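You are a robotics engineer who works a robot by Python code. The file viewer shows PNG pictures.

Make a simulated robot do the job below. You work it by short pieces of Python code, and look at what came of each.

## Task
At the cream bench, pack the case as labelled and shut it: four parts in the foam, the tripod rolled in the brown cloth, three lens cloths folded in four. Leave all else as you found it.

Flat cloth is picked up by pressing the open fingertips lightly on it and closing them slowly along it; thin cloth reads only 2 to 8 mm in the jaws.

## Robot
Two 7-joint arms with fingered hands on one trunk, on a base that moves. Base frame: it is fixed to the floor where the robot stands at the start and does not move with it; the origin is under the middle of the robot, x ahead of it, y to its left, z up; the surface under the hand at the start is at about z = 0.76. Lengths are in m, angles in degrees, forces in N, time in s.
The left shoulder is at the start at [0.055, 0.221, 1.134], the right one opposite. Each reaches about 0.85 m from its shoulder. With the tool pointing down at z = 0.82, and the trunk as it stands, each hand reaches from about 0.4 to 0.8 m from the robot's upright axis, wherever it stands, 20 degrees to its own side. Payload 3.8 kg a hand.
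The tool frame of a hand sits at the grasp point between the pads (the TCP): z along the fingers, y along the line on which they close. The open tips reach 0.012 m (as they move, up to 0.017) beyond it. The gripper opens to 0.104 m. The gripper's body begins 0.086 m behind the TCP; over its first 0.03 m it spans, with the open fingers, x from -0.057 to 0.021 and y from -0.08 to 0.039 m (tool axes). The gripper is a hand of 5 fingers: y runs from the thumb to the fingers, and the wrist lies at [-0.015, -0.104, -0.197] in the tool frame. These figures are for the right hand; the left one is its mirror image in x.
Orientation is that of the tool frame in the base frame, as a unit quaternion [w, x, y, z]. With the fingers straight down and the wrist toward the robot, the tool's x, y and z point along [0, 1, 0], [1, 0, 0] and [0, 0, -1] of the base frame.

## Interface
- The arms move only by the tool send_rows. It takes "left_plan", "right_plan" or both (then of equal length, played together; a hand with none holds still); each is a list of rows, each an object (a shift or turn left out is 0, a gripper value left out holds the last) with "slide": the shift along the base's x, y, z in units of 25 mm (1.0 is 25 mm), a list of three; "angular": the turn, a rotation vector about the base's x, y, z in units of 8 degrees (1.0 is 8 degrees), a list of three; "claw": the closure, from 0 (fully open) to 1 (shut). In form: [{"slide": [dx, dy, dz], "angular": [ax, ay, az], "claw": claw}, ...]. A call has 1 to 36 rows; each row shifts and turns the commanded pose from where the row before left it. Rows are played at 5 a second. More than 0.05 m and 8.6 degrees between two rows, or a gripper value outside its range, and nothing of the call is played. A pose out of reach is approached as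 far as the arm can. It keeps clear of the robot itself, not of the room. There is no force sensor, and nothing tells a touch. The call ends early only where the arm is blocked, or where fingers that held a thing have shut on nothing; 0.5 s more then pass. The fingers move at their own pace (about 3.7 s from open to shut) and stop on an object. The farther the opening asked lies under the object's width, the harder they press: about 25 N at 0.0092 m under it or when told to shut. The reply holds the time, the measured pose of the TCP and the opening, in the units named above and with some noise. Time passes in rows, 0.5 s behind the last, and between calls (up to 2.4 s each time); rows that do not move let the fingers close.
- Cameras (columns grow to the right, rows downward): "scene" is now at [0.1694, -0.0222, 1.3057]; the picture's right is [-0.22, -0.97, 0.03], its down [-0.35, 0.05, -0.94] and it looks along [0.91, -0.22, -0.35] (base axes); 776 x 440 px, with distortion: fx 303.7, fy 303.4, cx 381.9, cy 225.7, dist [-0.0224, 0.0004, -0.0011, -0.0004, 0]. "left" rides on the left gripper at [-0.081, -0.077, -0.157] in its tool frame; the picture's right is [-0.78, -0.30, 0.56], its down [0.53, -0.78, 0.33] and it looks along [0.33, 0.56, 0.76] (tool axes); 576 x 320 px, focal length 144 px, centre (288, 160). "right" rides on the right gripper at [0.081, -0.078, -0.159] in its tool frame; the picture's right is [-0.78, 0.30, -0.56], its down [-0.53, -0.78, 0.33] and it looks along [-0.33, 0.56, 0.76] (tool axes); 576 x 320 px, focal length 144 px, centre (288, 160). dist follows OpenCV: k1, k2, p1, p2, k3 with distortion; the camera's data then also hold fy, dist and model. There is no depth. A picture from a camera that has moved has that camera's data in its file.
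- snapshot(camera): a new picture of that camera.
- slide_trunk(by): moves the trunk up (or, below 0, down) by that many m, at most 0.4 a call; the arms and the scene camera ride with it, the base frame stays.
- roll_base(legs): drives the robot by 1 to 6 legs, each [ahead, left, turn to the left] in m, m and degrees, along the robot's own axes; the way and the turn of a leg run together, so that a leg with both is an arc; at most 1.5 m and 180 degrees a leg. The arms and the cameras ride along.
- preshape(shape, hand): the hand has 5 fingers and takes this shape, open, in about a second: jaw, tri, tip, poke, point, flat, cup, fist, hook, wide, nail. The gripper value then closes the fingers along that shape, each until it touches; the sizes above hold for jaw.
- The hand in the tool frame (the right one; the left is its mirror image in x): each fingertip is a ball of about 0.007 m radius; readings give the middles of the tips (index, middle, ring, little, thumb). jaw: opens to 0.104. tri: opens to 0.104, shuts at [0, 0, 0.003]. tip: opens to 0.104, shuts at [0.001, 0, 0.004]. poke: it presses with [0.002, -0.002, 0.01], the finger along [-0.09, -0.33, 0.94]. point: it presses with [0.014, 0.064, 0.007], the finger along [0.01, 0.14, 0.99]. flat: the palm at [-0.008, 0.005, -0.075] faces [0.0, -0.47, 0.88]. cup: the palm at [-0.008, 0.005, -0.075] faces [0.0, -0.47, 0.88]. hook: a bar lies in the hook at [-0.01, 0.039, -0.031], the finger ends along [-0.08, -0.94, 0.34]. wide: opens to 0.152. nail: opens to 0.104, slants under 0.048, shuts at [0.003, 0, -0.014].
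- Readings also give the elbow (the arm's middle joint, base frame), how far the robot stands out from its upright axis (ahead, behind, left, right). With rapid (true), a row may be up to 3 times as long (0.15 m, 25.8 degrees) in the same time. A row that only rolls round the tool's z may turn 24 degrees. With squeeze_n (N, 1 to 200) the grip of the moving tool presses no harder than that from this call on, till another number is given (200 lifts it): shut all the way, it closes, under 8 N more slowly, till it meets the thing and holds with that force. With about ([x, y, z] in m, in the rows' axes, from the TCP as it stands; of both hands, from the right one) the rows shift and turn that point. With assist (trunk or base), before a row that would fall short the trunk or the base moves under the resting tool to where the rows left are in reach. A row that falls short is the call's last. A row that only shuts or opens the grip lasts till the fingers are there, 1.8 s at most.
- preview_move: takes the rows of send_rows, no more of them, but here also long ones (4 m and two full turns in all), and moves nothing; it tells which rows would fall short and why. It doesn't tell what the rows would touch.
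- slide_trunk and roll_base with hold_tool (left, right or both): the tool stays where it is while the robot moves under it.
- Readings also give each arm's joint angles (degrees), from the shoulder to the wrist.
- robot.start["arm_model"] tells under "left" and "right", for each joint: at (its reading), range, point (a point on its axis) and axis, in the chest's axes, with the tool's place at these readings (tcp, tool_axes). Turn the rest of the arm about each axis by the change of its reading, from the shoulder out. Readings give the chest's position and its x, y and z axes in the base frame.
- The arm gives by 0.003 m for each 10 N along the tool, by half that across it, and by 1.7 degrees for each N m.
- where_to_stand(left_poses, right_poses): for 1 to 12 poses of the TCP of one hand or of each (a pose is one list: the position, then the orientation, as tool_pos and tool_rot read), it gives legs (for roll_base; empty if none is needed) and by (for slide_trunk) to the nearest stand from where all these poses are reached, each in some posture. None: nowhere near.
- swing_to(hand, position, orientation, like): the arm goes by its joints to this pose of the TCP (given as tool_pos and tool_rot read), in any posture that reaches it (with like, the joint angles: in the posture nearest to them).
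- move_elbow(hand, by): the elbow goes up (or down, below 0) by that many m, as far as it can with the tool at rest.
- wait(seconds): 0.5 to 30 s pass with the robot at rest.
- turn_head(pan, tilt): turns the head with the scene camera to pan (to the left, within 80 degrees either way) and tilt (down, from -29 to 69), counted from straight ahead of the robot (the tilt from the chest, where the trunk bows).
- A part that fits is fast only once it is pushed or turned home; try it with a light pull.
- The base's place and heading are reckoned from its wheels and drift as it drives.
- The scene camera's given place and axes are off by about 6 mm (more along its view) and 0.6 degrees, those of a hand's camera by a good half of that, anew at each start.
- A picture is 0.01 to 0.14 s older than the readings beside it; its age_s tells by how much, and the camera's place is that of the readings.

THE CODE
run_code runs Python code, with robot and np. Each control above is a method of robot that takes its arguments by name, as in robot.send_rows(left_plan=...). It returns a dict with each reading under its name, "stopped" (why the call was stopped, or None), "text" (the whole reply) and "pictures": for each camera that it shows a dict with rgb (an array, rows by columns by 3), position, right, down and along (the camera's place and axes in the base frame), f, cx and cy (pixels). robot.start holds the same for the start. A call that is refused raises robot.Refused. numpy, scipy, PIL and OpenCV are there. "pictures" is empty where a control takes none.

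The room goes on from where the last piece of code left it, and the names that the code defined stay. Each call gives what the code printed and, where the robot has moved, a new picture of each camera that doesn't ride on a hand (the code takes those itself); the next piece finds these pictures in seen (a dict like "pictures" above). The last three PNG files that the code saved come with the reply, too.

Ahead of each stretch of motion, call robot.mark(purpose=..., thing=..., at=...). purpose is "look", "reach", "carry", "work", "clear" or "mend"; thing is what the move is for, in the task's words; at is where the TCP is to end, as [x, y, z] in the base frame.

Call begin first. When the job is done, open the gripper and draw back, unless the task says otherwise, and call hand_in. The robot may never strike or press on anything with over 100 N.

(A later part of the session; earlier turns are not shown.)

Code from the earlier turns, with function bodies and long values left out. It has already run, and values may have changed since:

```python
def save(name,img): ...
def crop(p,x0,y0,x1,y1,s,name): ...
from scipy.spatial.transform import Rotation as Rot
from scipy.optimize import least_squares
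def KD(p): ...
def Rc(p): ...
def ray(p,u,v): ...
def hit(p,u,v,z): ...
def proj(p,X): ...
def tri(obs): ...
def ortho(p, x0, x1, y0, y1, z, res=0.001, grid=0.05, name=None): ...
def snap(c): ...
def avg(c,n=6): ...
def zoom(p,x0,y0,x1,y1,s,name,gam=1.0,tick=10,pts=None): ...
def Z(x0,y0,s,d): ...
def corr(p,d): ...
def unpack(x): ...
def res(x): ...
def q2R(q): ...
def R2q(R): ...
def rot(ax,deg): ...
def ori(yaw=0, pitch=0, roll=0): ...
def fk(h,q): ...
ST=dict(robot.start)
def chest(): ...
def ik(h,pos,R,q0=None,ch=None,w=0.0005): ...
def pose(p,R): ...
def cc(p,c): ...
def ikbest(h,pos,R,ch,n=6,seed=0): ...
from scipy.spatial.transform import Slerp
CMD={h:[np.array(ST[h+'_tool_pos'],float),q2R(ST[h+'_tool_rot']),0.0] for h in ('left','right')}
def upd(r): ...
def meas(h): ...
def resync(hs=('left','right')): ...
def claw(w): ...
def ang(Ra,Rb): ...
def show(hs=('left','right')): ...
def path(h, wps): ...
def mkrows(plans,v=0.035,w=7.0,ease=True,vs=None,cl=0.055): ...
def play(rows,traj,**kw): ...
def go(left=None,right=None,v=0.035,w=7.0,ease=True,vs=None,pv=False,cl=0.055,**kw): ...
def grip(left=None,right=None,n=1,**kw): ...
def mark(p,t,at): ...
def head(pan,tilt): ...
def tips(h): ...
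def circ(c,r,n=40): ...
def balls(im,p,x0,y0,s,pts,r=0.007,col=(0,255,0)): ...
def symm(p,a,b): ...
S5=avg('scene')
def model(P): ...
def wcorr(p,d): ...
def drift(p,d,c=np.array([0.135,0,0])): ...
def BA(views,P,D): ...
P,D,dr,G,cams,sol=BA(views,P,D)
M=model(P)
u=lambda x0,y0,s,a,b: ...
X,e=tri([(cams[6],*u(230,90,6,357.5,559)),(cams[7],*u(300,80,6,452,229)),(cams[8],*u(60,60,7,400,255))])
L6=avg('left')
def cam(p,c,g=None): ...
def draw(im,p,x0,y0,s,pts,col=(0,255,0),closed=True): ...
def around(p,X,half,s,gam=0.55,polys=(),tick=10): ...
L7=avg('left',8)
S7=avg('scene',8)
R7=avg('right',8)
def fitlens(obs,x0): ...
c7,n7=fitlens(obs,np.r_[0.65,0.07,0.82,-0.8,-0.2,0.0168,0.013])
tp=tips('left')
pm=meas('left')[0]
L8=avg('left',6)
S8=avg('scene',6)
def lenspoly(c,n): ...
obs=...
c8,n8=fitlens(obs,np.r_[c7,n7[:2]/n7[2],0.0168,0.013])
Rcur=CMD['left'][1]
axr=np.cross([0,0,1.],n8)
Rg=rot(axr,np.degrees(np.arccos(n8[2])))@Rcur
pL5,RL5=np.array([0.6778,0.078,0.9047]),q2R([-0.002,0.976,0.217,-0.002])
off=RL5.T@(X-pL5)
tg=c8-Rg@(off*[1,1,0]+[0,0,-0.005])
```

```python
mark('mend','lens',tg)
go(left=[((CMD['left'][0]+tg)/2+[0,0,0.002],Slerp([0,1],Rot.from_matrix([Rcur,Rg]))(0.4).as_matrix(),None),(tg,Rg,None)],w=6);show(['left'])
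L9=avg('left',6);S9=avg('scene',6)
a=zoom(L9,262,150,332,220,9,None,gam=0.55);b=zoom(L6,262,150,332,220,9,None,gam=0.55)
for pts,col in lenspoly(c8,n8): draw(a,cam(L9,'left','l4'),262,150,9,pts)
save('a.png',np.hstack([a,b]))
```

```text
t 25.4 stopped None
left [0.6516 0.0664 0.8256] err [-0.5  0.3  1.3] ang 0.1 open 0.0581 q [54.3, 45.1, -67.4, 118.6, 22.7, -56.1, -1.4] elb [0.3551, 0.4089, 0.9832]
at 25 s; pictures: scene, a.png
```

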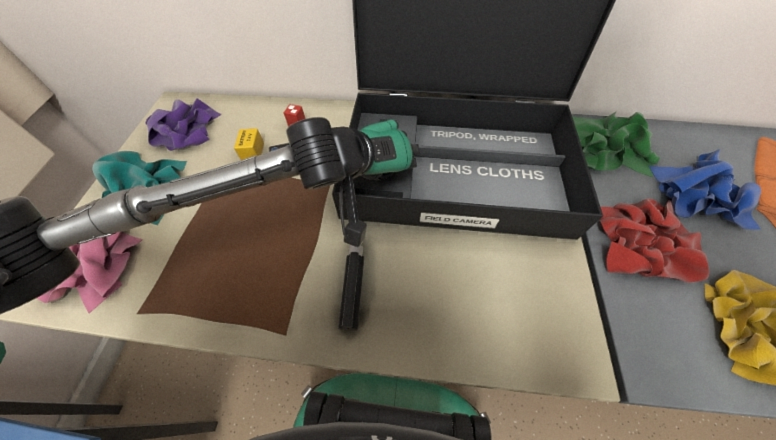

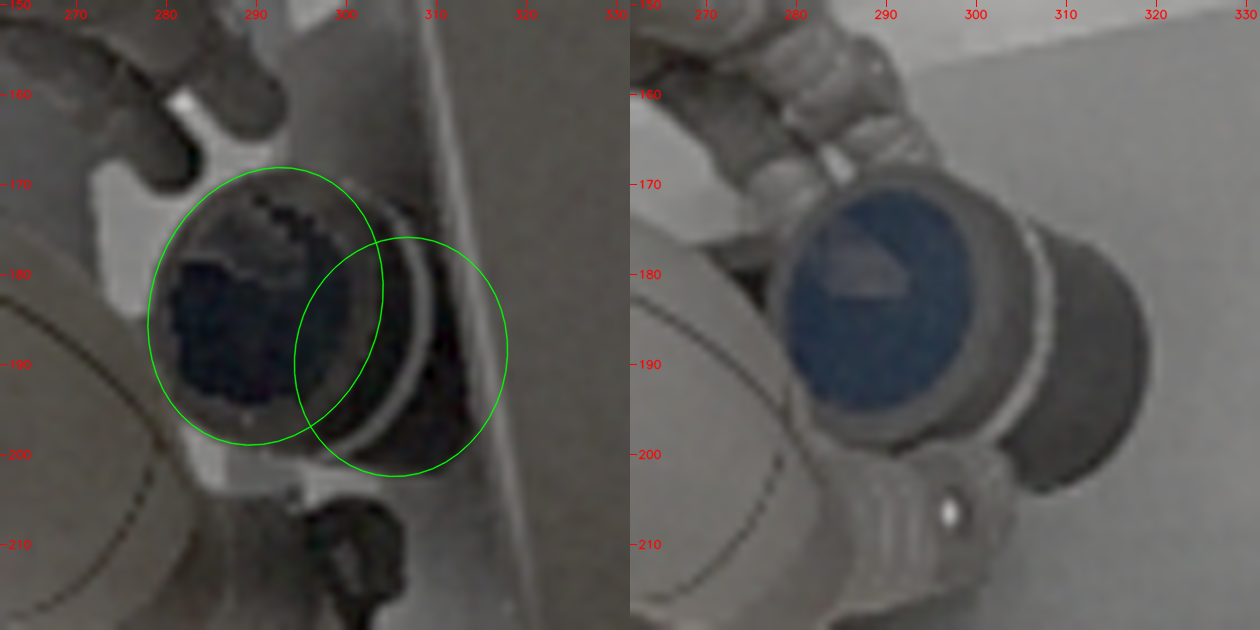

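```python
grip(left=1.0,squeeze_n=14);show(['left']);print(ST['left_fingertips'])
pg,Rgm=CMD['left'][0].copy(),CMD['left'][1].copy()
e=-np.r_[n8[:2],0];e/=np.linalg.norm(e);th0=np.degrees(np.arccos(n8[2]));ez=np.array([0,0,1.])
def lens_at(th,d,sc):
    t=np.radians(th);n=-e*np.sin(t)+ez*np.cos(t);w=e*np.cos(t)+ez*np.sin(t)
    lat=(c8-M['rc']);lat=lat-e*(lat@e);lat[2]=0
    contact=M['rc']+lat+e*sc
    return contact-n*d+w*0.021+n*0.0445
t0=np.radians(th0);edge=c8-n8*0.0445-0.021*(e*np.cos(t0)+ez*np.sin(t0));d0=(M['rc'][2]-edge[2])/n8[2];sc=(edge+n8*d0-M['rc'])@e
print(d0,sc,lens_at(th0,d0,sc)-c8,lens_at(0,0,sc)-M['rc'])
def tool_at(th,d,sc):
    Rr=rot(axr,th-th0);return lens_at(th,d,sc)+Rr@(pg-c8),Rr@Rgm
wp=[(*tool_at(th,d,s_),None) for th,d,s_ in[(33,0.009,sc),(25,0.0055,sc-0.0005),(16,0.0045,sc-0.001),(7,0.004,sc-0.0015)]]
mark('mend','lens',wp[-1][0])
go(left=wp,v=0.006,w=4.5);show(['left']);print(ST['left_fingertips'])
L10=avg('left',6);S10=avg('scene',6);R10=avg('right',6)
c10=lens_at(7,0.004,sc-0.0015);n10=-e*np.sin(np.radians(7))+ez*np.cos(np.radians(7))
pl=lenspoly(c10,n10)+[(circ(M['rc'],0.0227),(255,0,0))]
for n,p,c,g_ in(('a',L10,'left','l4'),('b',S10,'scene','h2'),('c',R10,'right','r1')):
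    save(n+'.png',np.hstack([around(cam(p,c,g_),M['rc']+[0,0,0.02],30,10),around(cam(p,c,g_),M['rc']+[0,0,0.02],30,10,polys=pl)]))
```

```text
t 27.1 stopped None
left [0.652  0.0667 0.8254] err [-0.1  0.6  1.1] ang 0.2 open 0.0371 q [54.3, 45.1, -67.4, 118.5, 22.9, -56.1, -1.5] elb [0.3549, 0.4092, 0.9839]
[[-0.0083, 0.0241, 0.0044], [0.0085, 0.0246, 0.0038], [0.0245, -0.0071, -0.0602], [0.0359, -0.0071, -0.0667], [0.0, -0.0273, 0.0028]]
0.014713537096671864 -0.020597896726313857 [0. 0. 0.] [0.0002 0.0006 0.0445]
t 29.0 stopped None
left [0.6635 0.0713 0.8312] err [-0.2  0.3  0.7] ang 0.6 open 0.0347 q [61.8, 42.1, -61.2, 101.2, 67.7, -59.1, -17.8] elb [0.382, 0.3979, 1.0039]
[[-0.0083, 0.0241, 0.0044], [0.0083, 0.023, 0.0041], [0.025, -0.0054, -0.0657], [0.0374, -0.006, -0.0703], [0.0, -0.0273, 0.0028]]
crop 267 157 10
crop 267 157 10
crop 349 133 10
crop 349 133 10
crop 97 91 10
crop 97 91 10
at 29 s; pictures: scene, a.png, b.png, c.png
```

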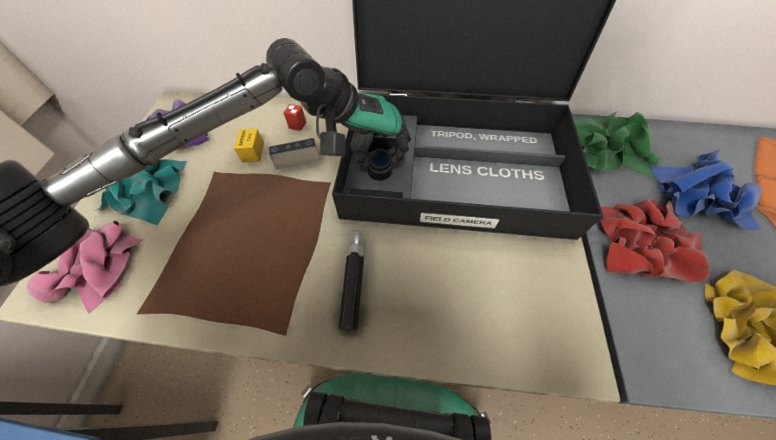

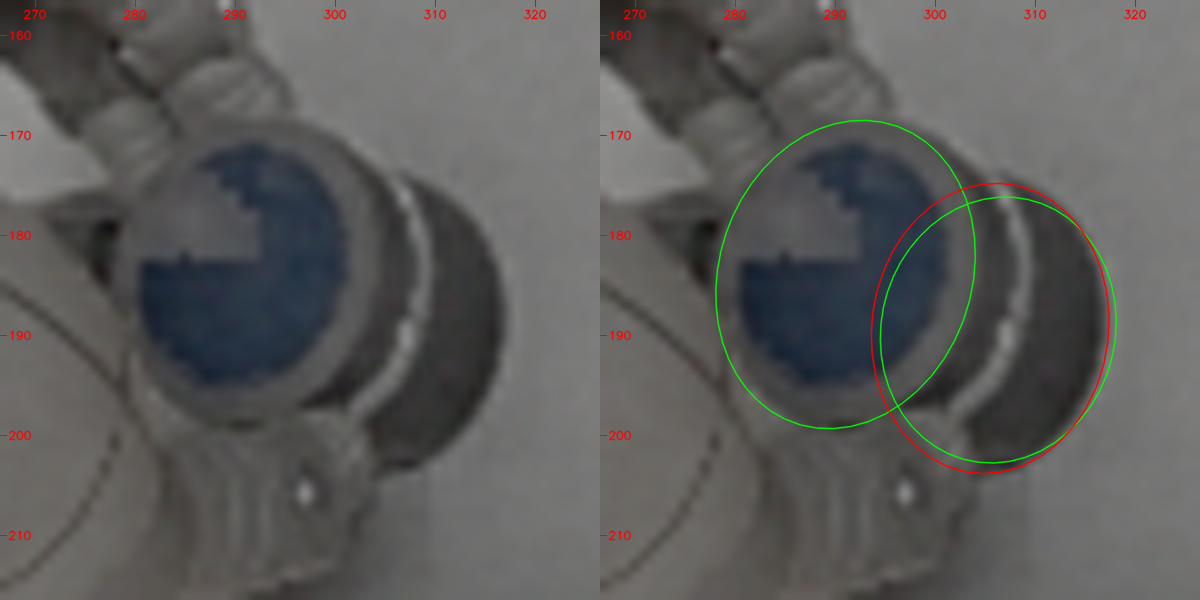

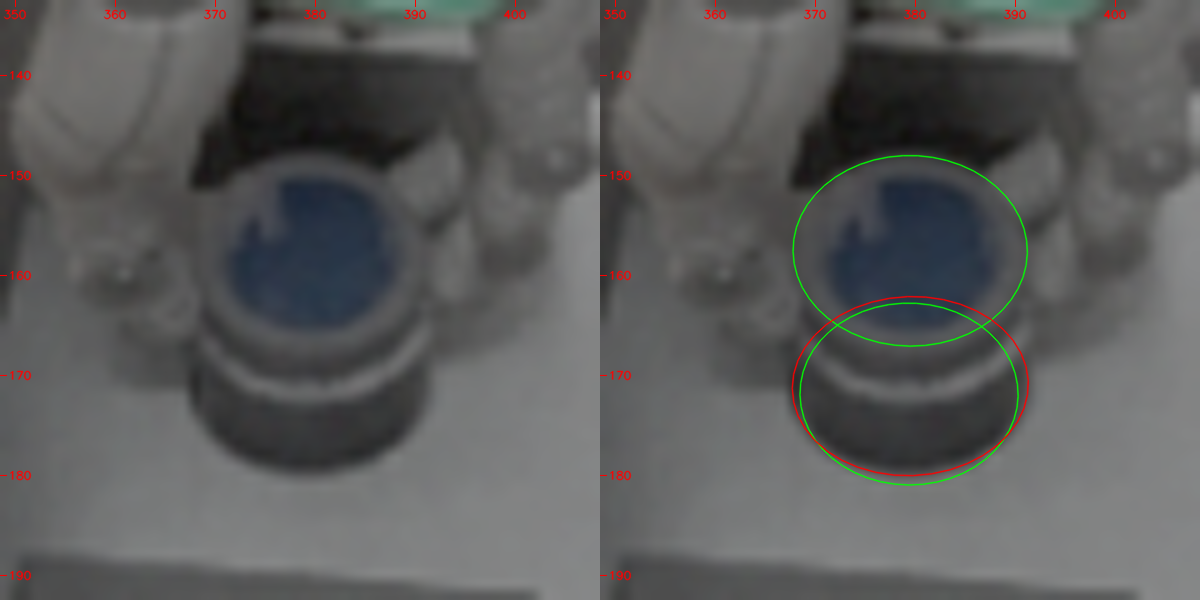

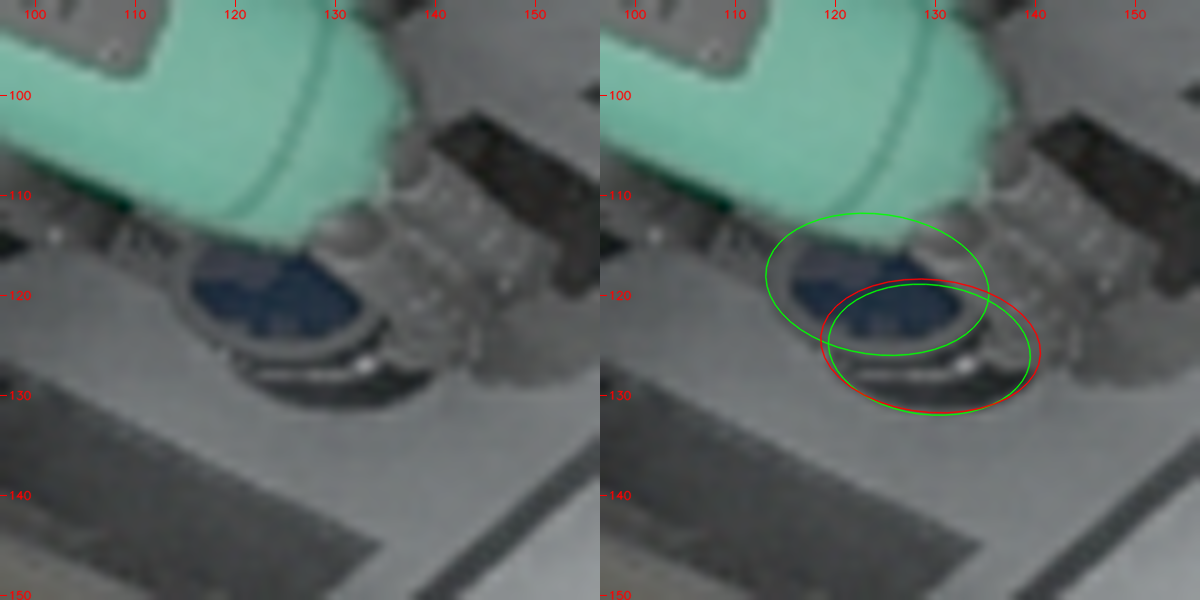

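```python
wp=[(*tool_at(th,d,s_),None) for th,d,s_ in[(1,0.005,sc-0.0015),(-1,0.012,sc-0.0008)]]
go(left=wp,v=0.004,w=4);show(['left']);print(ST['left_fingertips'])
L11=avg('left',4);S11=avg('scene',4)
c11=lens_at(-1,0.012,sc-0.0008);pl=lenspoly(c11,ez)[:1]+[(circ(M['rc'],0.0227),(255,0,0))]
save('a.png',np.hstack([around(cam(L11,'left','l4'),M['rc']+[0,0,0.015],30,10,polys=pl),around(cam(S11,'scene','h2'),M['rc']+[0,0,0.015],30,10,polys=pl)]))
```

```text
t 30.4 stopped None
left [0.6685 0.0732 0.8208] err [-0.4 -0.   0.8] ang 0.2 open 0.0347 q [62.0, 39.2, -59.7, 92.8, 76.9, -61.7, -23.1] elb [0.39, 0.3859, 1.0001]
[[-0.0083, 0.0241, 0.0044], [0.0083, 0.023, 0.0041], [0.025, -0.0054, -0.0657], [0.0374, -0.006, -0.0703], [0.0, -0.0273, 0.0028]]
crop 266 155 10
crop 349 135 10
at 30 s; pictures: scene, a.png
```

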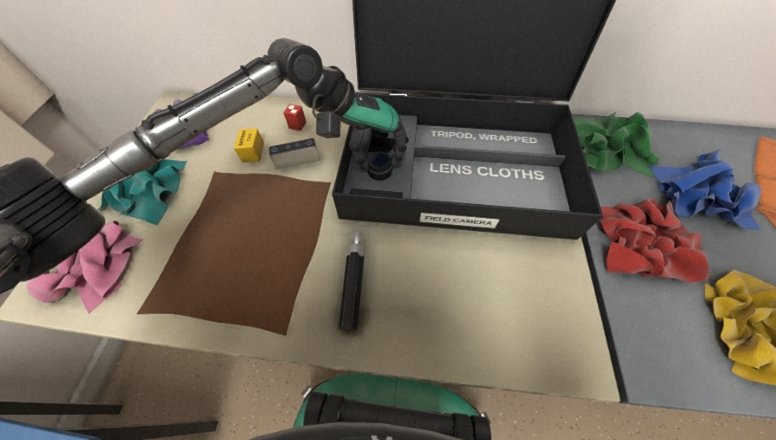

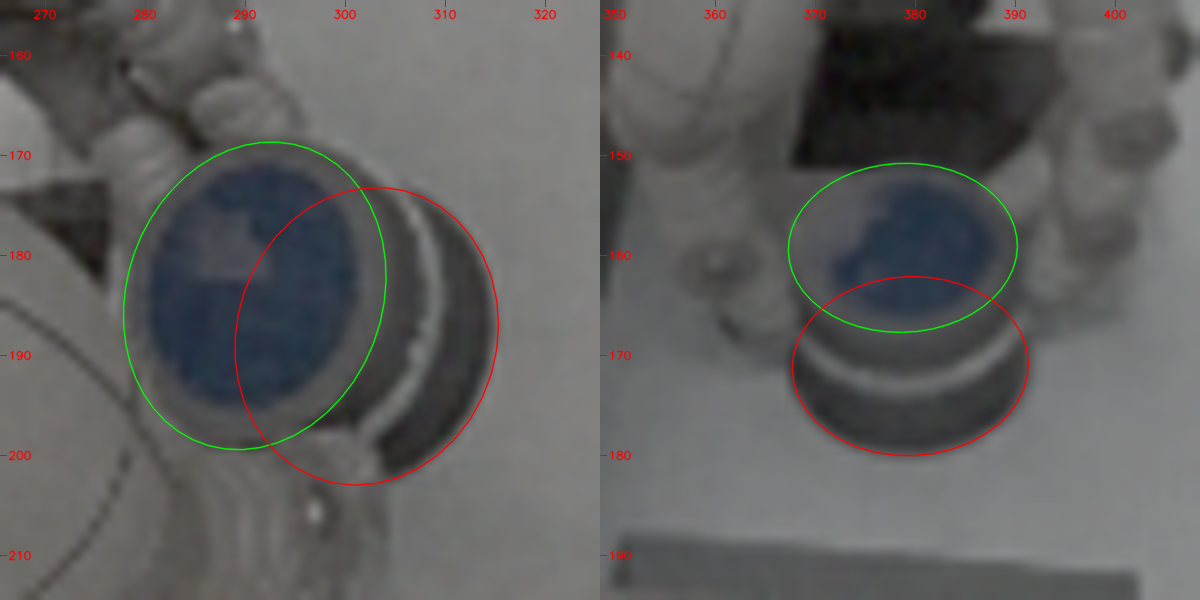

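```python
t=CMD['left'][0]+[0.0003,0,-0.012]
mark('carry','lens',t)
go(left=[(t,None,None)],v=0.005);show(['left'])
mark('clear','lens',t+[0,0,0.08])
grip(left=claw(0.054))
def box(c,R,dims):
    return np.array([c+R@(np.array([a,b,z])*dims/2) for z in(1,-1) for a,b in((1,1),(1,-1),(-1,-1),(-1,1))])
def boxpoly(c,R,dims,col=(0,255,0)):
    b=box(c,R,np.array(dims));return [(b[:4],col),(b[4:],col)]+[(b[[i,i+4]],col) for i in range(4)]
Rdim=np.array([0.030,0.030,0.045]);Rc0=np.array([P['Rx'],P['Ry'],P['zt']+0.0225]);RR0=rot('z',np.degrees(P['Ra']))
Rg=ori(np.degrees(P['Ra']),0,20)
gR=Rc0+[0,0,0.0225-0.011]-Rg[:,2]*0.004
pre=gR+[0,0,0.045]
wp=[(t+[0,0,0.06],None,None),([0.73,0.17,0.905],ori(-40,0,10),claw(0.06)),(pre+[-0.01,-0.015,0.025],Rg,None),(pre,Rg,None)]
go(left=wp,pv=True)
mark('reach','red block',pre)
go(left=wp);show(['left'])
L12=avg('left',5);S12=avg('scene',5);R12=avg('right',5)
pl=boxpoly(Rc0,RR0,Rdim)
save('a.png',np.hstack([around(cam(L12,'left'),Rc0,40,7,polys=pl),around(cam(S12,'scene','h2'),Rc0,40,7,polys=pl)]))
pl=lenspoly(M['rc']+[0,0,0.020],ez)[:1]+[(circ(M['rc'],0.0227),(255,0,0))]
save('b.png',np.hstack([around(cam(S12,'scene','h2'),M['rc'],30,9,polys=pl),around(cam(R12,'right','r1'),M['rc'],30,9,polys=pl)]))
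```

```text
t 31.4 stopped None
left [0.6691 0.0729 0.8134] err [-0.1 -0.3  5.4] ang 0.5 open 0.0355 q [61.3, 38.9, -59.9, 92.1, 76.5, -60.8, -23.7] elb [0.3891, 0.3852, 0.997]
preview 13 rows: every row is in reach
left fingertips at the last pose, as now bent (base frame): [[0.848, 0.276, 0.839], [0.85, 0.293, 0.845], [0.809, 0.292, 0.909], [0.809, 0.301, 0.918], [0.78, 0.294, 0.843]]
t 36.0 stopped None
left [0.815  0.2879 0.845 ] err [-0.4  0.8  0.3] ang 0.3 open 0.0597 q [70.6, 39.5, -62.0, 75.1, 34.9, -65.5, 21.8] elb [0.406, 0.3869, 1.032]
crop 280 145 7
crop 254 77 7
crop 349 141 9
crop 99 95 9
at 36 s; pictures: scene, a.png, b.png
```

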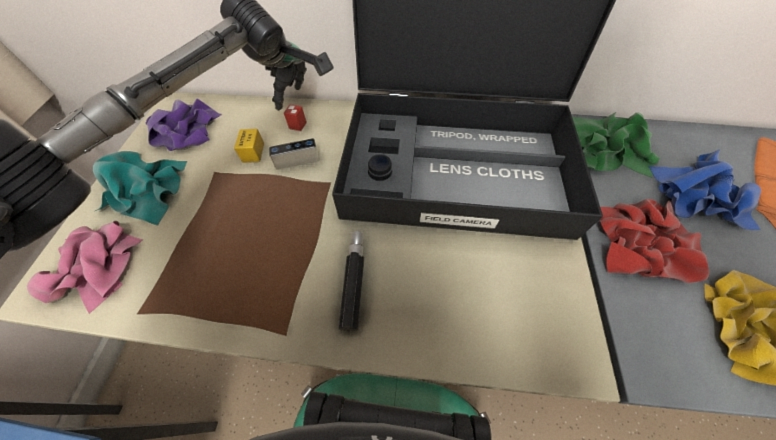

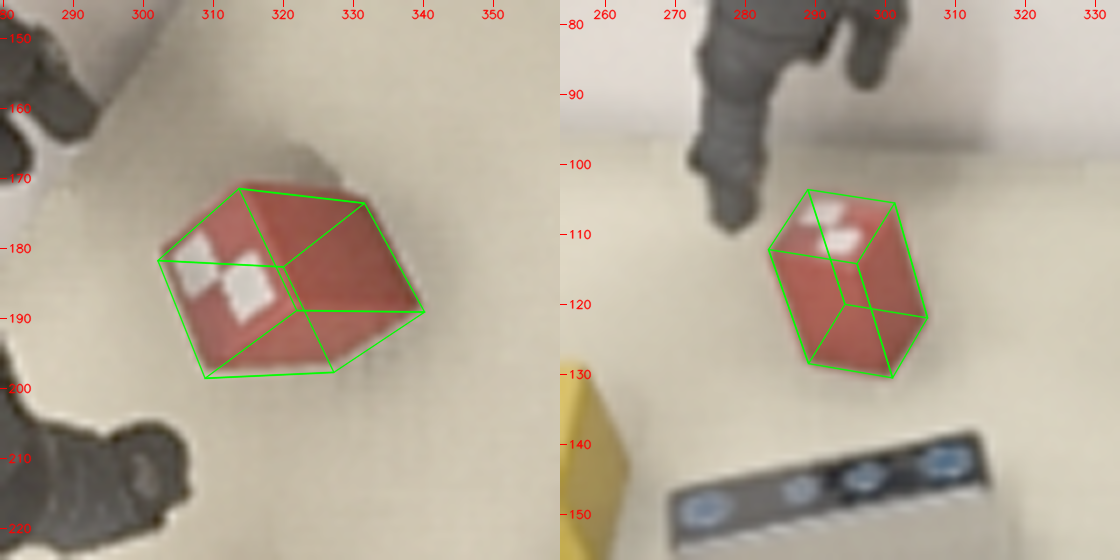

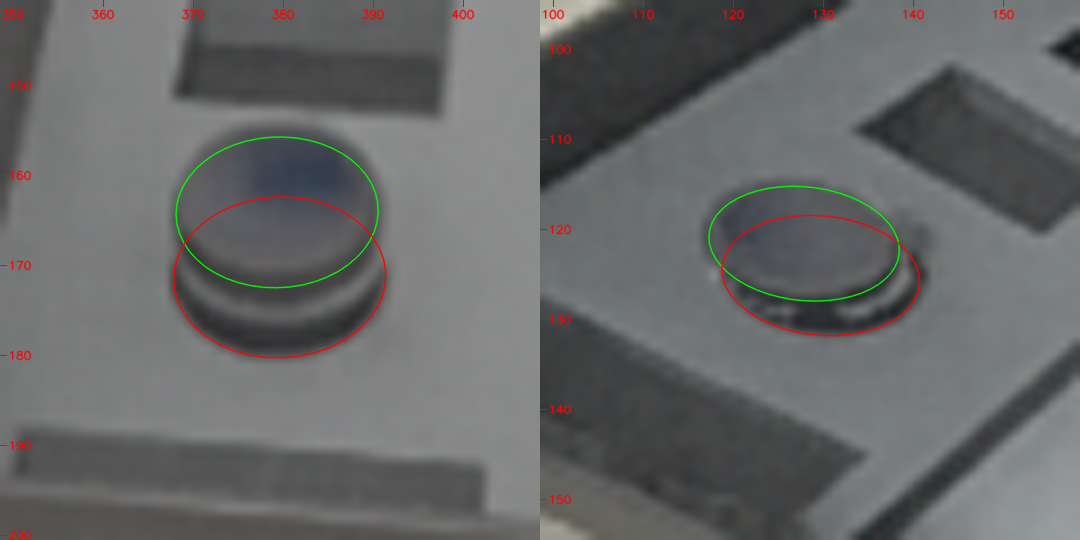

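```python
def hitx(p,u_,v_,x):
    o,d=ray(p,u_,v_);return o+d*(x-o[0])/d[0]
print('battery pocket floor',hitx(cam(S12,'scene','h2'),384,145.8,M['bBL'][0]+0.0004),'round floor',hitx(cam(S5,'scene','h2'),379.5,80+541/6-.5,M['rc'][0]+0.0227),'foam',M['rc'][2])
print('lens top',tri([(cam(S12,'scene','h2'),*u(349,141,9,277,197)),(cam(R12,'right','r1'),*u(99,95,9,262,238))]))
g2=gR+[0.001,0,0]
mark('reach','red block',g2)
go(left=[(g2+[0,0,0.015],None,claw(0.054)),(g2,None,claw(0.048))],v=0.016)
grip(left=1.0,squeeze_n=14);show(['left']);print(ST['left_fingertips'])
L13=avg('left',5)
Rt=RR0.copy();ct=Rc0.copy()
save('a.png',around(cam(L13,'left'),Rc0,35,12,polys=boxpoly(Rc0,RR0,Rdim)))
```

```text
battery pocket floor [0.7615 0.0787 0.7703] round floor [0.6924 0.0788 0.7708] foam 0.792857828934856
lens top (array([0.6689, 0.0749, 0.8176]), [array([0.1, 0.1]), array([-0. , -0.1])])
t 39.0 stopped None
left [0.8156 0.2873 0.8008] err [-0.8  0.2  1.1] ang 0.2 open 0.0257 q [67.2, 37.6, -62.8, 71.4, 32.1, -60.6, 23.3] elb [0.404, 0.379, 1.016]
[[-0.0077, 0.0176, 0.0047], [0.0084, 0.0187, 0.004], [0.0242, -0.007, -0.0595], [0.0358, -0.007, -0.0664], [0.0004, -0.0232, 0.0034]]
crop 265 150 12
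at 39 s; pictures: scene, a.png
```

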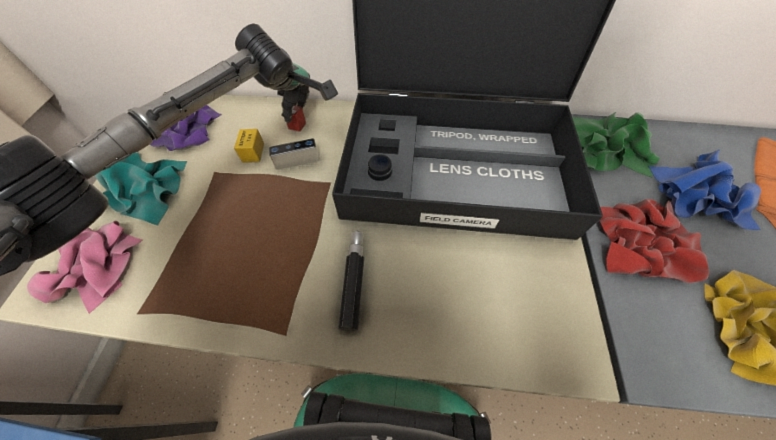

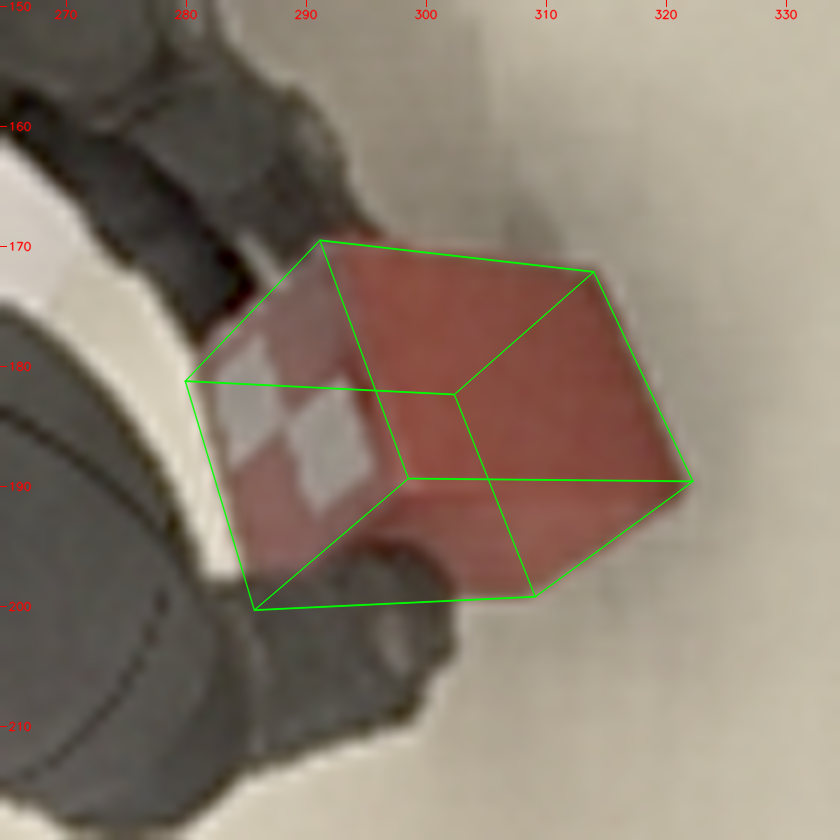

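```python
pg,Rgm=meas('left')
def hold(c,R):
    p_,R_=meas('left');return R_.T@(c-p_),R_.T@R
def held(H):
    p_,R_=meas('left');return p_+R_@H[0],R_@H[1]
def tool_for(H,c,R):
    Rt=R@H[1].T;return c-Rt@H[0],Rt
H=hold(Rc0,RR0)
cy=np.degrees(P['cyaw']);Rgoal=rot('z',cy-90)
pt,Rt=tool_for(H,M['sc']+[0,0,0.0225+0.010],Rgoal)
wp=[(pg+[-0.005,0,0.06],None,None),([0.785,0.20,0.905],ori(-55,0,20),None),(pt+[-0.008,0.005,0.055],Rt,None),(pt,Rt,None)]
go(left=wp,pv=True)
mark('carry','red block',pt-[0,0,0.03])
go(left=wp,vs=[0.03,0.035,0.035,0.02]);show(['left']);print(ST['left_fingertips'])
def looks(n=6):
    return {'left':avg('left',n),'scene':avg('scene',n),'right':avg('right',n)}
GG={'left':'l4','scene':'h2','right':'r1'}
def pk(k): return np.array([M[k+n] for n in('BL','BR','FR','FL')])
def views3(V,X,polys,halfs=(35,30,30),s=(9,10,10),gam=0.55):
    for n,c,hf,ss in zip('abc',('left','scene','right'),halfs,s):
        q=V[c] if V.get('fitted') else cam(V[c],c,GG[c])
        save(n+'.png',np.hstack([around(q,X,hf,ss,gam=gam),around(q,X,hf,ss,gam=gam,polys=polys)]))
V=looks();c_,R_=held(H)
views3(V,M['sc']+[0,0,0.02],boxpoly(c_,R_,Rdim)+[(pk('s'),(255,255,0)),(pk('b'),(255,255,0))])
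```

```text
preview 17 rows: every row is in reach
left fingertips at the last pose, as now bent (base frame): [[0.795, 0.059, 0.836], [0.81, 0.058, 0.842], [0.804, 0.084, 0.908], [0.812, 0.084, 0.917], [0.802, 0.1, 0.84]]
t 43.1 stopped None
left [0.8013 0.0768 0.8426] err [-0.5  0.   0.9] ang 0.3 open 0.0257 q [73.8, 23.6, -60.4, 59.0, 87.4, -60.4, -74.2] elb [0.4441, 0.3151, 1.03]
[[-0.0088, 0.0177, 0.0037], [0.0087, 0.0186, 0.0042], [0.0253, -0.0046, -0.0665], [0.0366, -0.0053, -0.0705], [0.0004, -0.0232, 0.0034]]
crop 271 148 9
crop 271 148 9
crop 356 86 10
crop 356 86 10
crop 132 66 10
crop 132 66 10
at 43 s; pictures: scene, a.png, b.png, c.png
```

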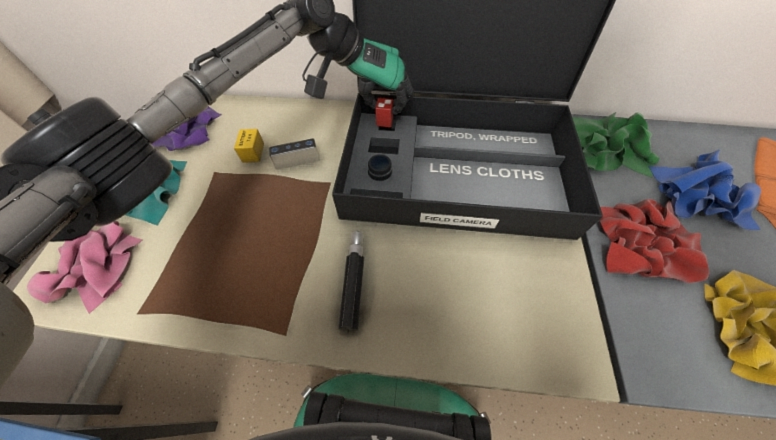

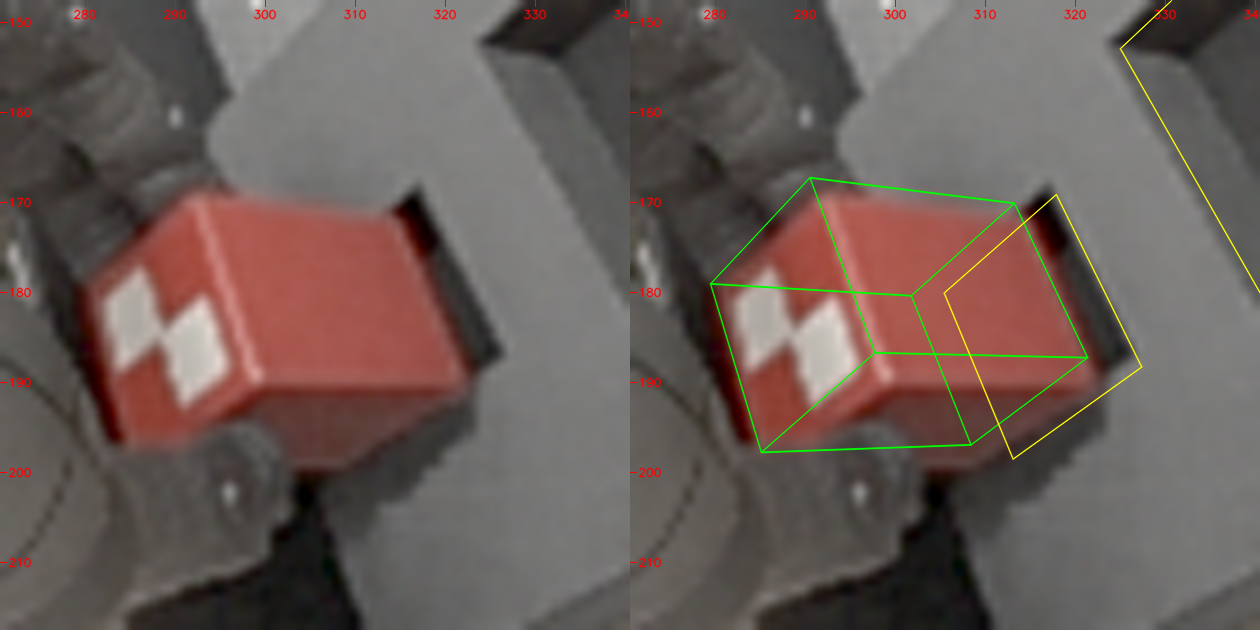

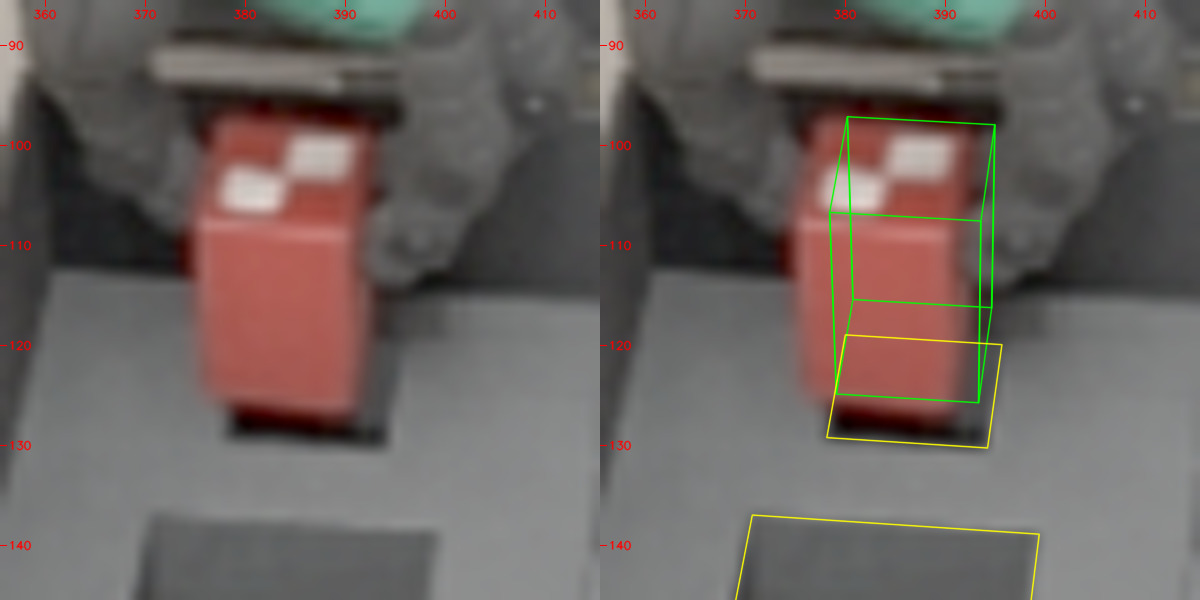

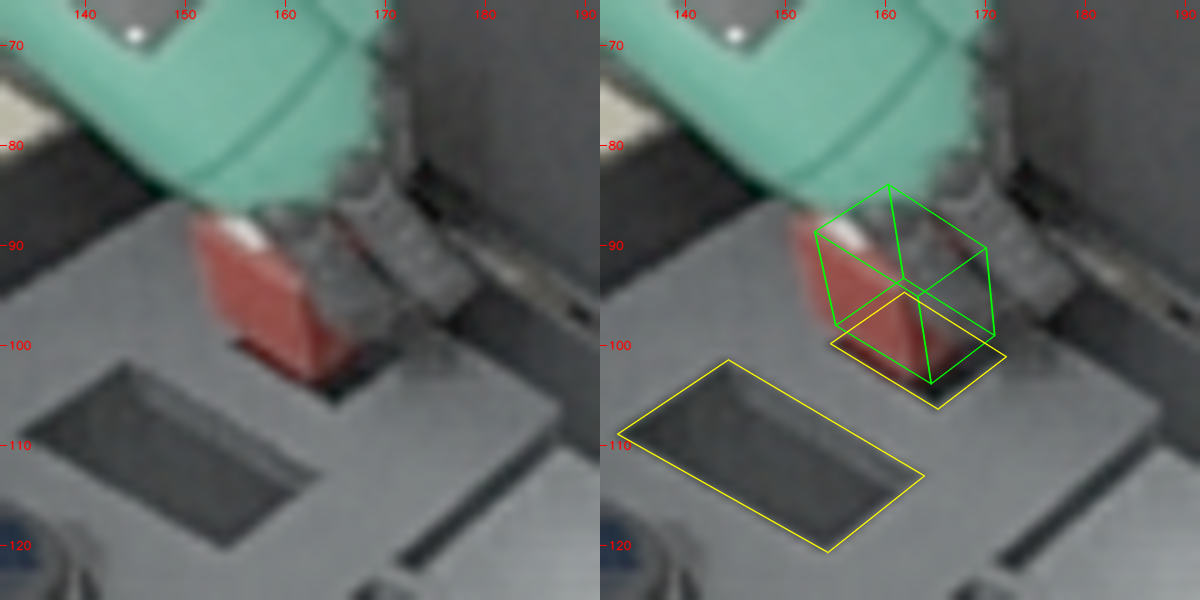

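```python
from scipy.ndimage import map_coordinates
EDG=[(0,1),(1,2),(2,3),(3,0),(4,5),(5,6),(6,7),(7,4),(0,4),(1,5),(2,6),(3,7)]
FAC={(0,1):('+z','+x'),(1,2):('+z','-y'),(2,3):('+z','-x'),(3,0):('+z','+y'),(4,5):('-z','+x'),(5,6):('-z','-y'),(6,7):('-z','-x'),(7,4):('-z','+y'),(0,4):('+x','+y'),(1,5):('+x','-y'),(2,6):('-x','-y'),(3,7):('-x','+y')}
def visedges(p,c,R,dims):
    o=R.T@(p['position']-c);f={}
    for i,a in enumerate('xyz'): f['+'+a]=o[i]>dims[i]/2;f['-'+a]=o[i]<-dims[i]/2
    return [(e_,f[FAC[e_][0]]+0+f[FAC[e_][1]]) for e_ in EDG if f[FAC[e_][0]] or f[FAC[e_][1]]]
def segd(q,a,b):
    d=b-a;t=np.clip((q-a)@d/(d@d),0,1);n=np.array([d[1],-d[0]])/np.linalg.norm(d);return np.linalg.norm(q-a-t*d),n@(q-a)
def fitcam(p,crop,pts):
    o=Z(*crop,pts);Xs=[M[k] for k in o];uv=np.array(list(o.values()))
    f=lambda x:np.r_[((proj(wcorr(p,x),Xs)-uv)/0.3).ravel(),x/np.array([.003]*3+[.005]*3)]
    s=least_squares(f,np.zeros(6),x_scale=0.003);print('cam',s.x,np.round(s.fun[:-6]*0.3,1));return wcorr(p,s.x)
def fitbox(obs,c0,R0_,dims,sp=0.006,sr=0.05,bev=0.0004):
    x=np.zeros(6)
    def PR(x): return c0+x[:3],Rot.from_rotvec(x[3:]).as_matrix()@R0_
    for it in range(4):
        c,R=PR(x);asg=[]
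        for p,cr,pts,ctr in obs:
            B=proj(p,box(c,R,dims));ve=visedges(p,c,R,dims)
            for q in pts:
                qq=np.array(u(*cr,*q[:2]))
                e_=q[2] if len(q)>2 else min(ve,key=lambda e:segd(qq,B[e[0][0]],B[e[0][1]])[0])[0]
                asg.append((p,qq,e_))
        def f(x):
            c,R=PR(x);b=box(c,R,dims-2*bev);r=[]
            for p,qq,e_ in asg:
                B=proj(p,b[list(e_)]);r.append(segd(qq,B[0],B[1])[1]/0.35)
            for p,cr,pts,ctr in obs:
                if ctr is not None: r+=list((proj(p,c+R[:,2]*dims[2]/2)[0]-u(*cr,*ctr))/0.25)
            return np.r_[r,x[:3]/sp,x[3:]/sr]
        s=least_squares(f,x,x_scale=[.001]*3+[.02]*3,loss='soft_l1');x=s.x
    sd=np.sqrt(np.diag(np.linalg.inv(s.jac.T@s.jac)));c,R=PR(x)
    print('centre',c,'bottom',c-R[:,2]*dims[2]/2,'axis',R[:,2],'yaw',np.degrees(np.arctan2(R[1,0],R[0,0])),'sd',sd,'res',np.round(s.fun[:-6]*0.35,1));return c,R
Vf={'fitted':True,'left':fitcam(cam(V['left'],'left','l4'),(271,148,9),dict(sFR=(417,185),sFL=(504,355),bBR=(482,42))),'scene':cam(V['scene'],'scene','h2'),'right':cam(V['right'],'right','r1')}
obs=[(Vf['left'],(271,148,9),[(198,197),(228,290),(258,378),(300,385),(450,382),(240,197),(380,210),(400,225),(435,295),(465,360),(440,410),(370,455),(110,262),(170,208),(88,310),(118,420)],(162,340)),
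(Vf['scene'],(356,86,10),[(220,224),(330,231),(196,260),(200,370),(362,290),(358,380),(230,405),(330,414)],(287,174)),
(Vf['right'],(132,66,10),[(195,240),(207,290),(230,325),(290,365),(308,320),(312,360),(340,365)],None)]
c1,R1_=fitbox(obs,c_+[-0.001,0.005,0],R_,Rdim);print(M['sc'],cy-90)
views3(Vf,M['sc']+[0,0,0.02],boxpoly(c1,R1_,Rdim)+[(pk('s'),(255,255,0)),(pk('b'),(255,255,0))])
```

```text
cam [-0.0006  0.0021  0.0003  0.0014  0.0004 -0.0001] [ 0.2  0.1 -0.1  0.1 -0.  -0.2]
centre [0.8007 0.0826 0.8257] bottom [0.8004 0.0823 0.8032] axis [0.0106 0.0145 0.9998] yaw -89.32909082303851 sd [0.0005 0.0003 0.0007 0.0142 0.0133 0.0221] res [ 0.2  0.   0.3 -1.4 -0.1  0.6  0.5 -0.   0.1 -0.   1.7  1.1  1.8  1.1  1.1  1.7  0.6  0.7 -0.7 -1.  -0.2  0.4  0.6  1.  -0.2 -0.2 -0.2  0.1  0.9  0.6  1.
  1.  -1.  -0.6 -0.2]
[0.803  0.077  0.7929] -89.21360868861304
crop 270 147 9
crop 270 147 9
crop 356 86 10
crop 356 86 10
crop 132 66 10
crop 132 66 10
at 43 s; pictures: a.png, b.png, c.png
```

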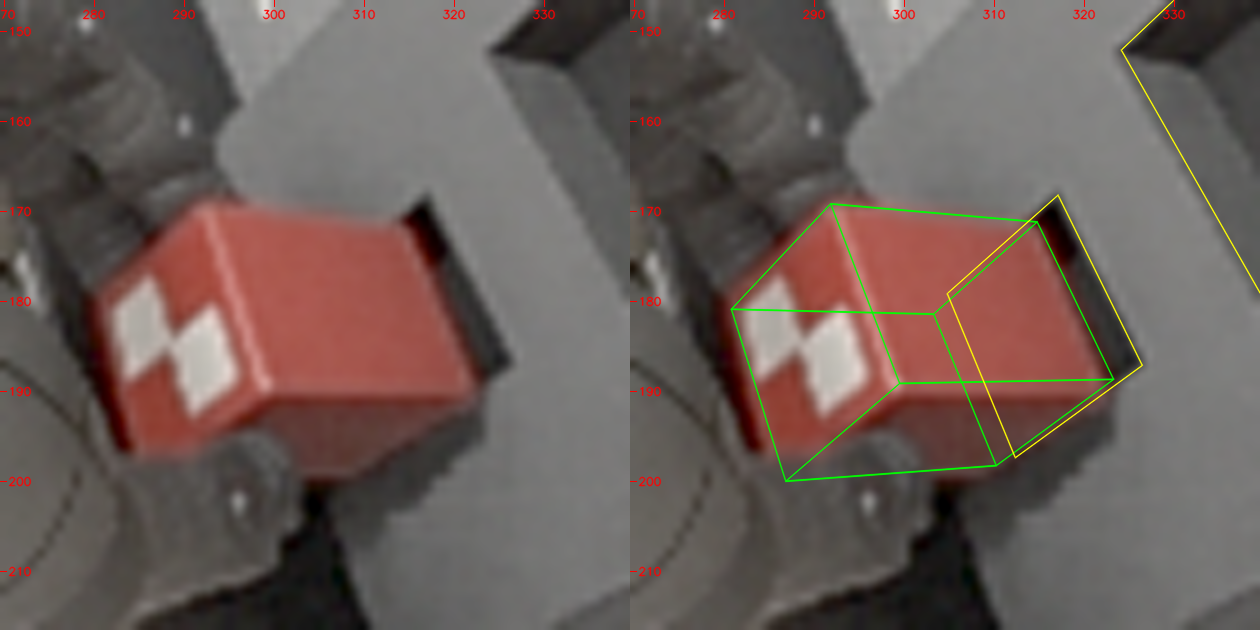

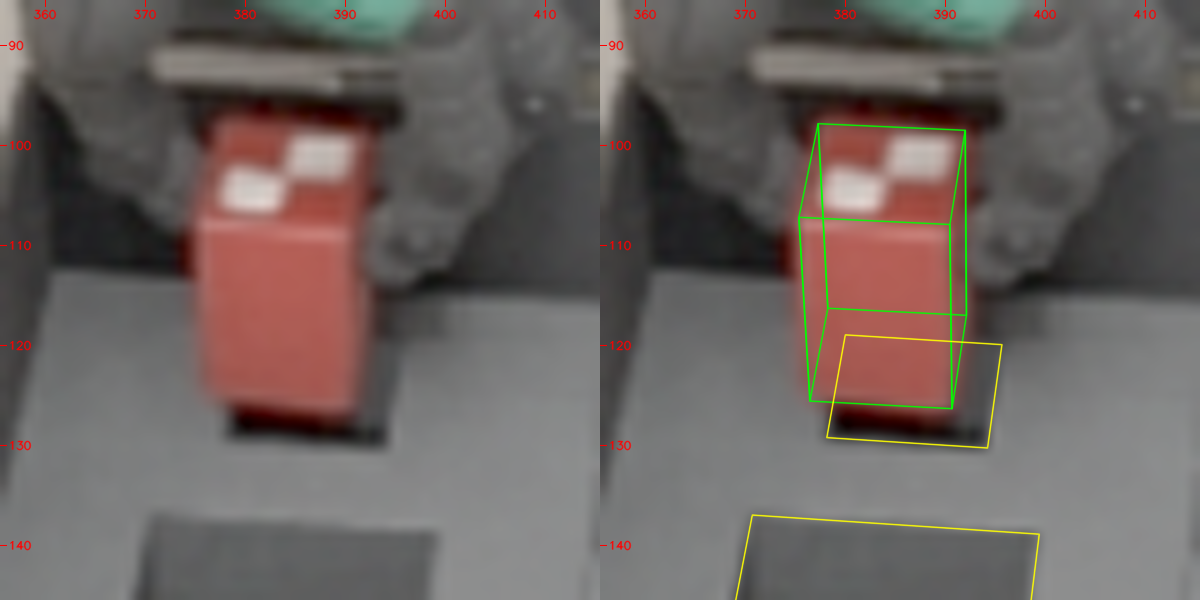

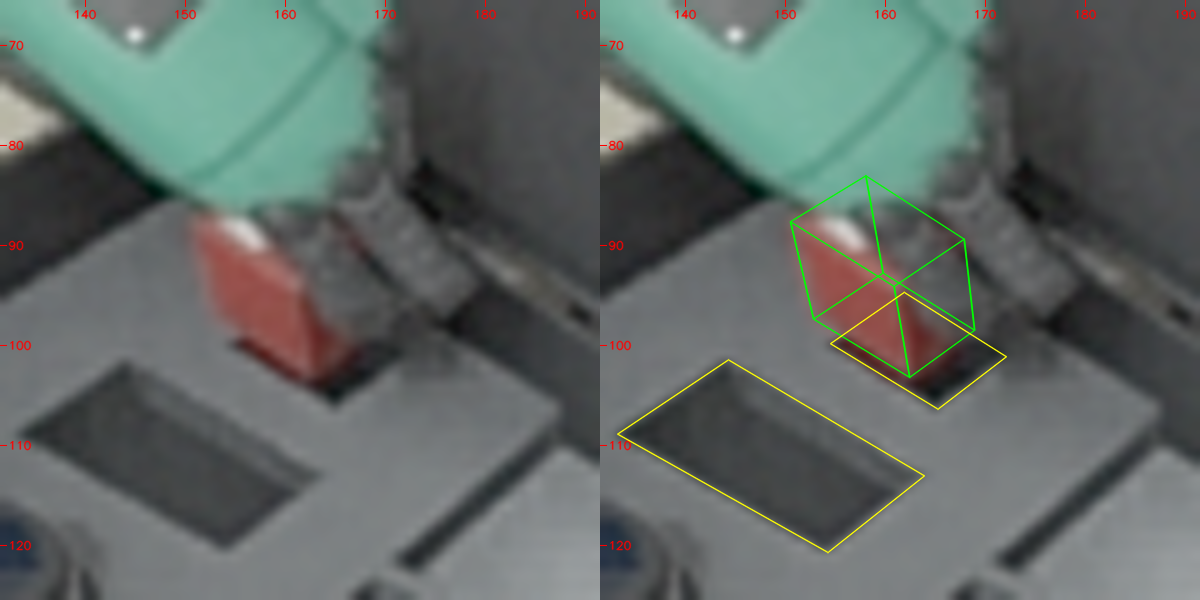

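```python
H=hold(c1,R1_)
t=CMD['left'][0]+[0.0020,-0.0057,-0.0082]
go(left=[(t,None,None)],v=0.005);show(['left'])
V=looks();c_,R_=held(H);print(c_-R_[:,2]*0.0225-M['sc'])
Gd=np.array([-0.0006,0.0021,0.0003,0.0014,0.0004,-0.0001])
def fitted(V,Gd): return {'fitted':True,'left':wcorr(cam(V['left'],'left','l4'),Gd),'scene':cam(V['scene'],'scene','h2'),'right':cam(V['right'],'right','r1')}
Vf=fitted(V,Gd)
views3(Vf,M['sc']+[0,0,0.01],boxpoly(c_,R_,Rdim)+[(pk('s'),(255,255,0)),(pk('b'),(255,255,0))],halfs=(25,20,20),s=(13,16,16))
```

```text
t 44.4 stopped None
left [0.8029 0.0709 0.8345] err [-0.9 -0.2  1. ] ang 0.3 open 0.0265 q [73.5, 22.2, -60.6, 57.2, 87.1, -59.6, -74.8] elb [0.4461, 0.3079, 1.027]
[-0.0009 -0.0006  0.0022]
crop 283 160 13
crop 283 160 13
crop 366 100 16
crop 366 100 16
crop 143 78 16
crop 143 78 16
at 44 s; pictures: scene, a.png, b.png, c.png
```

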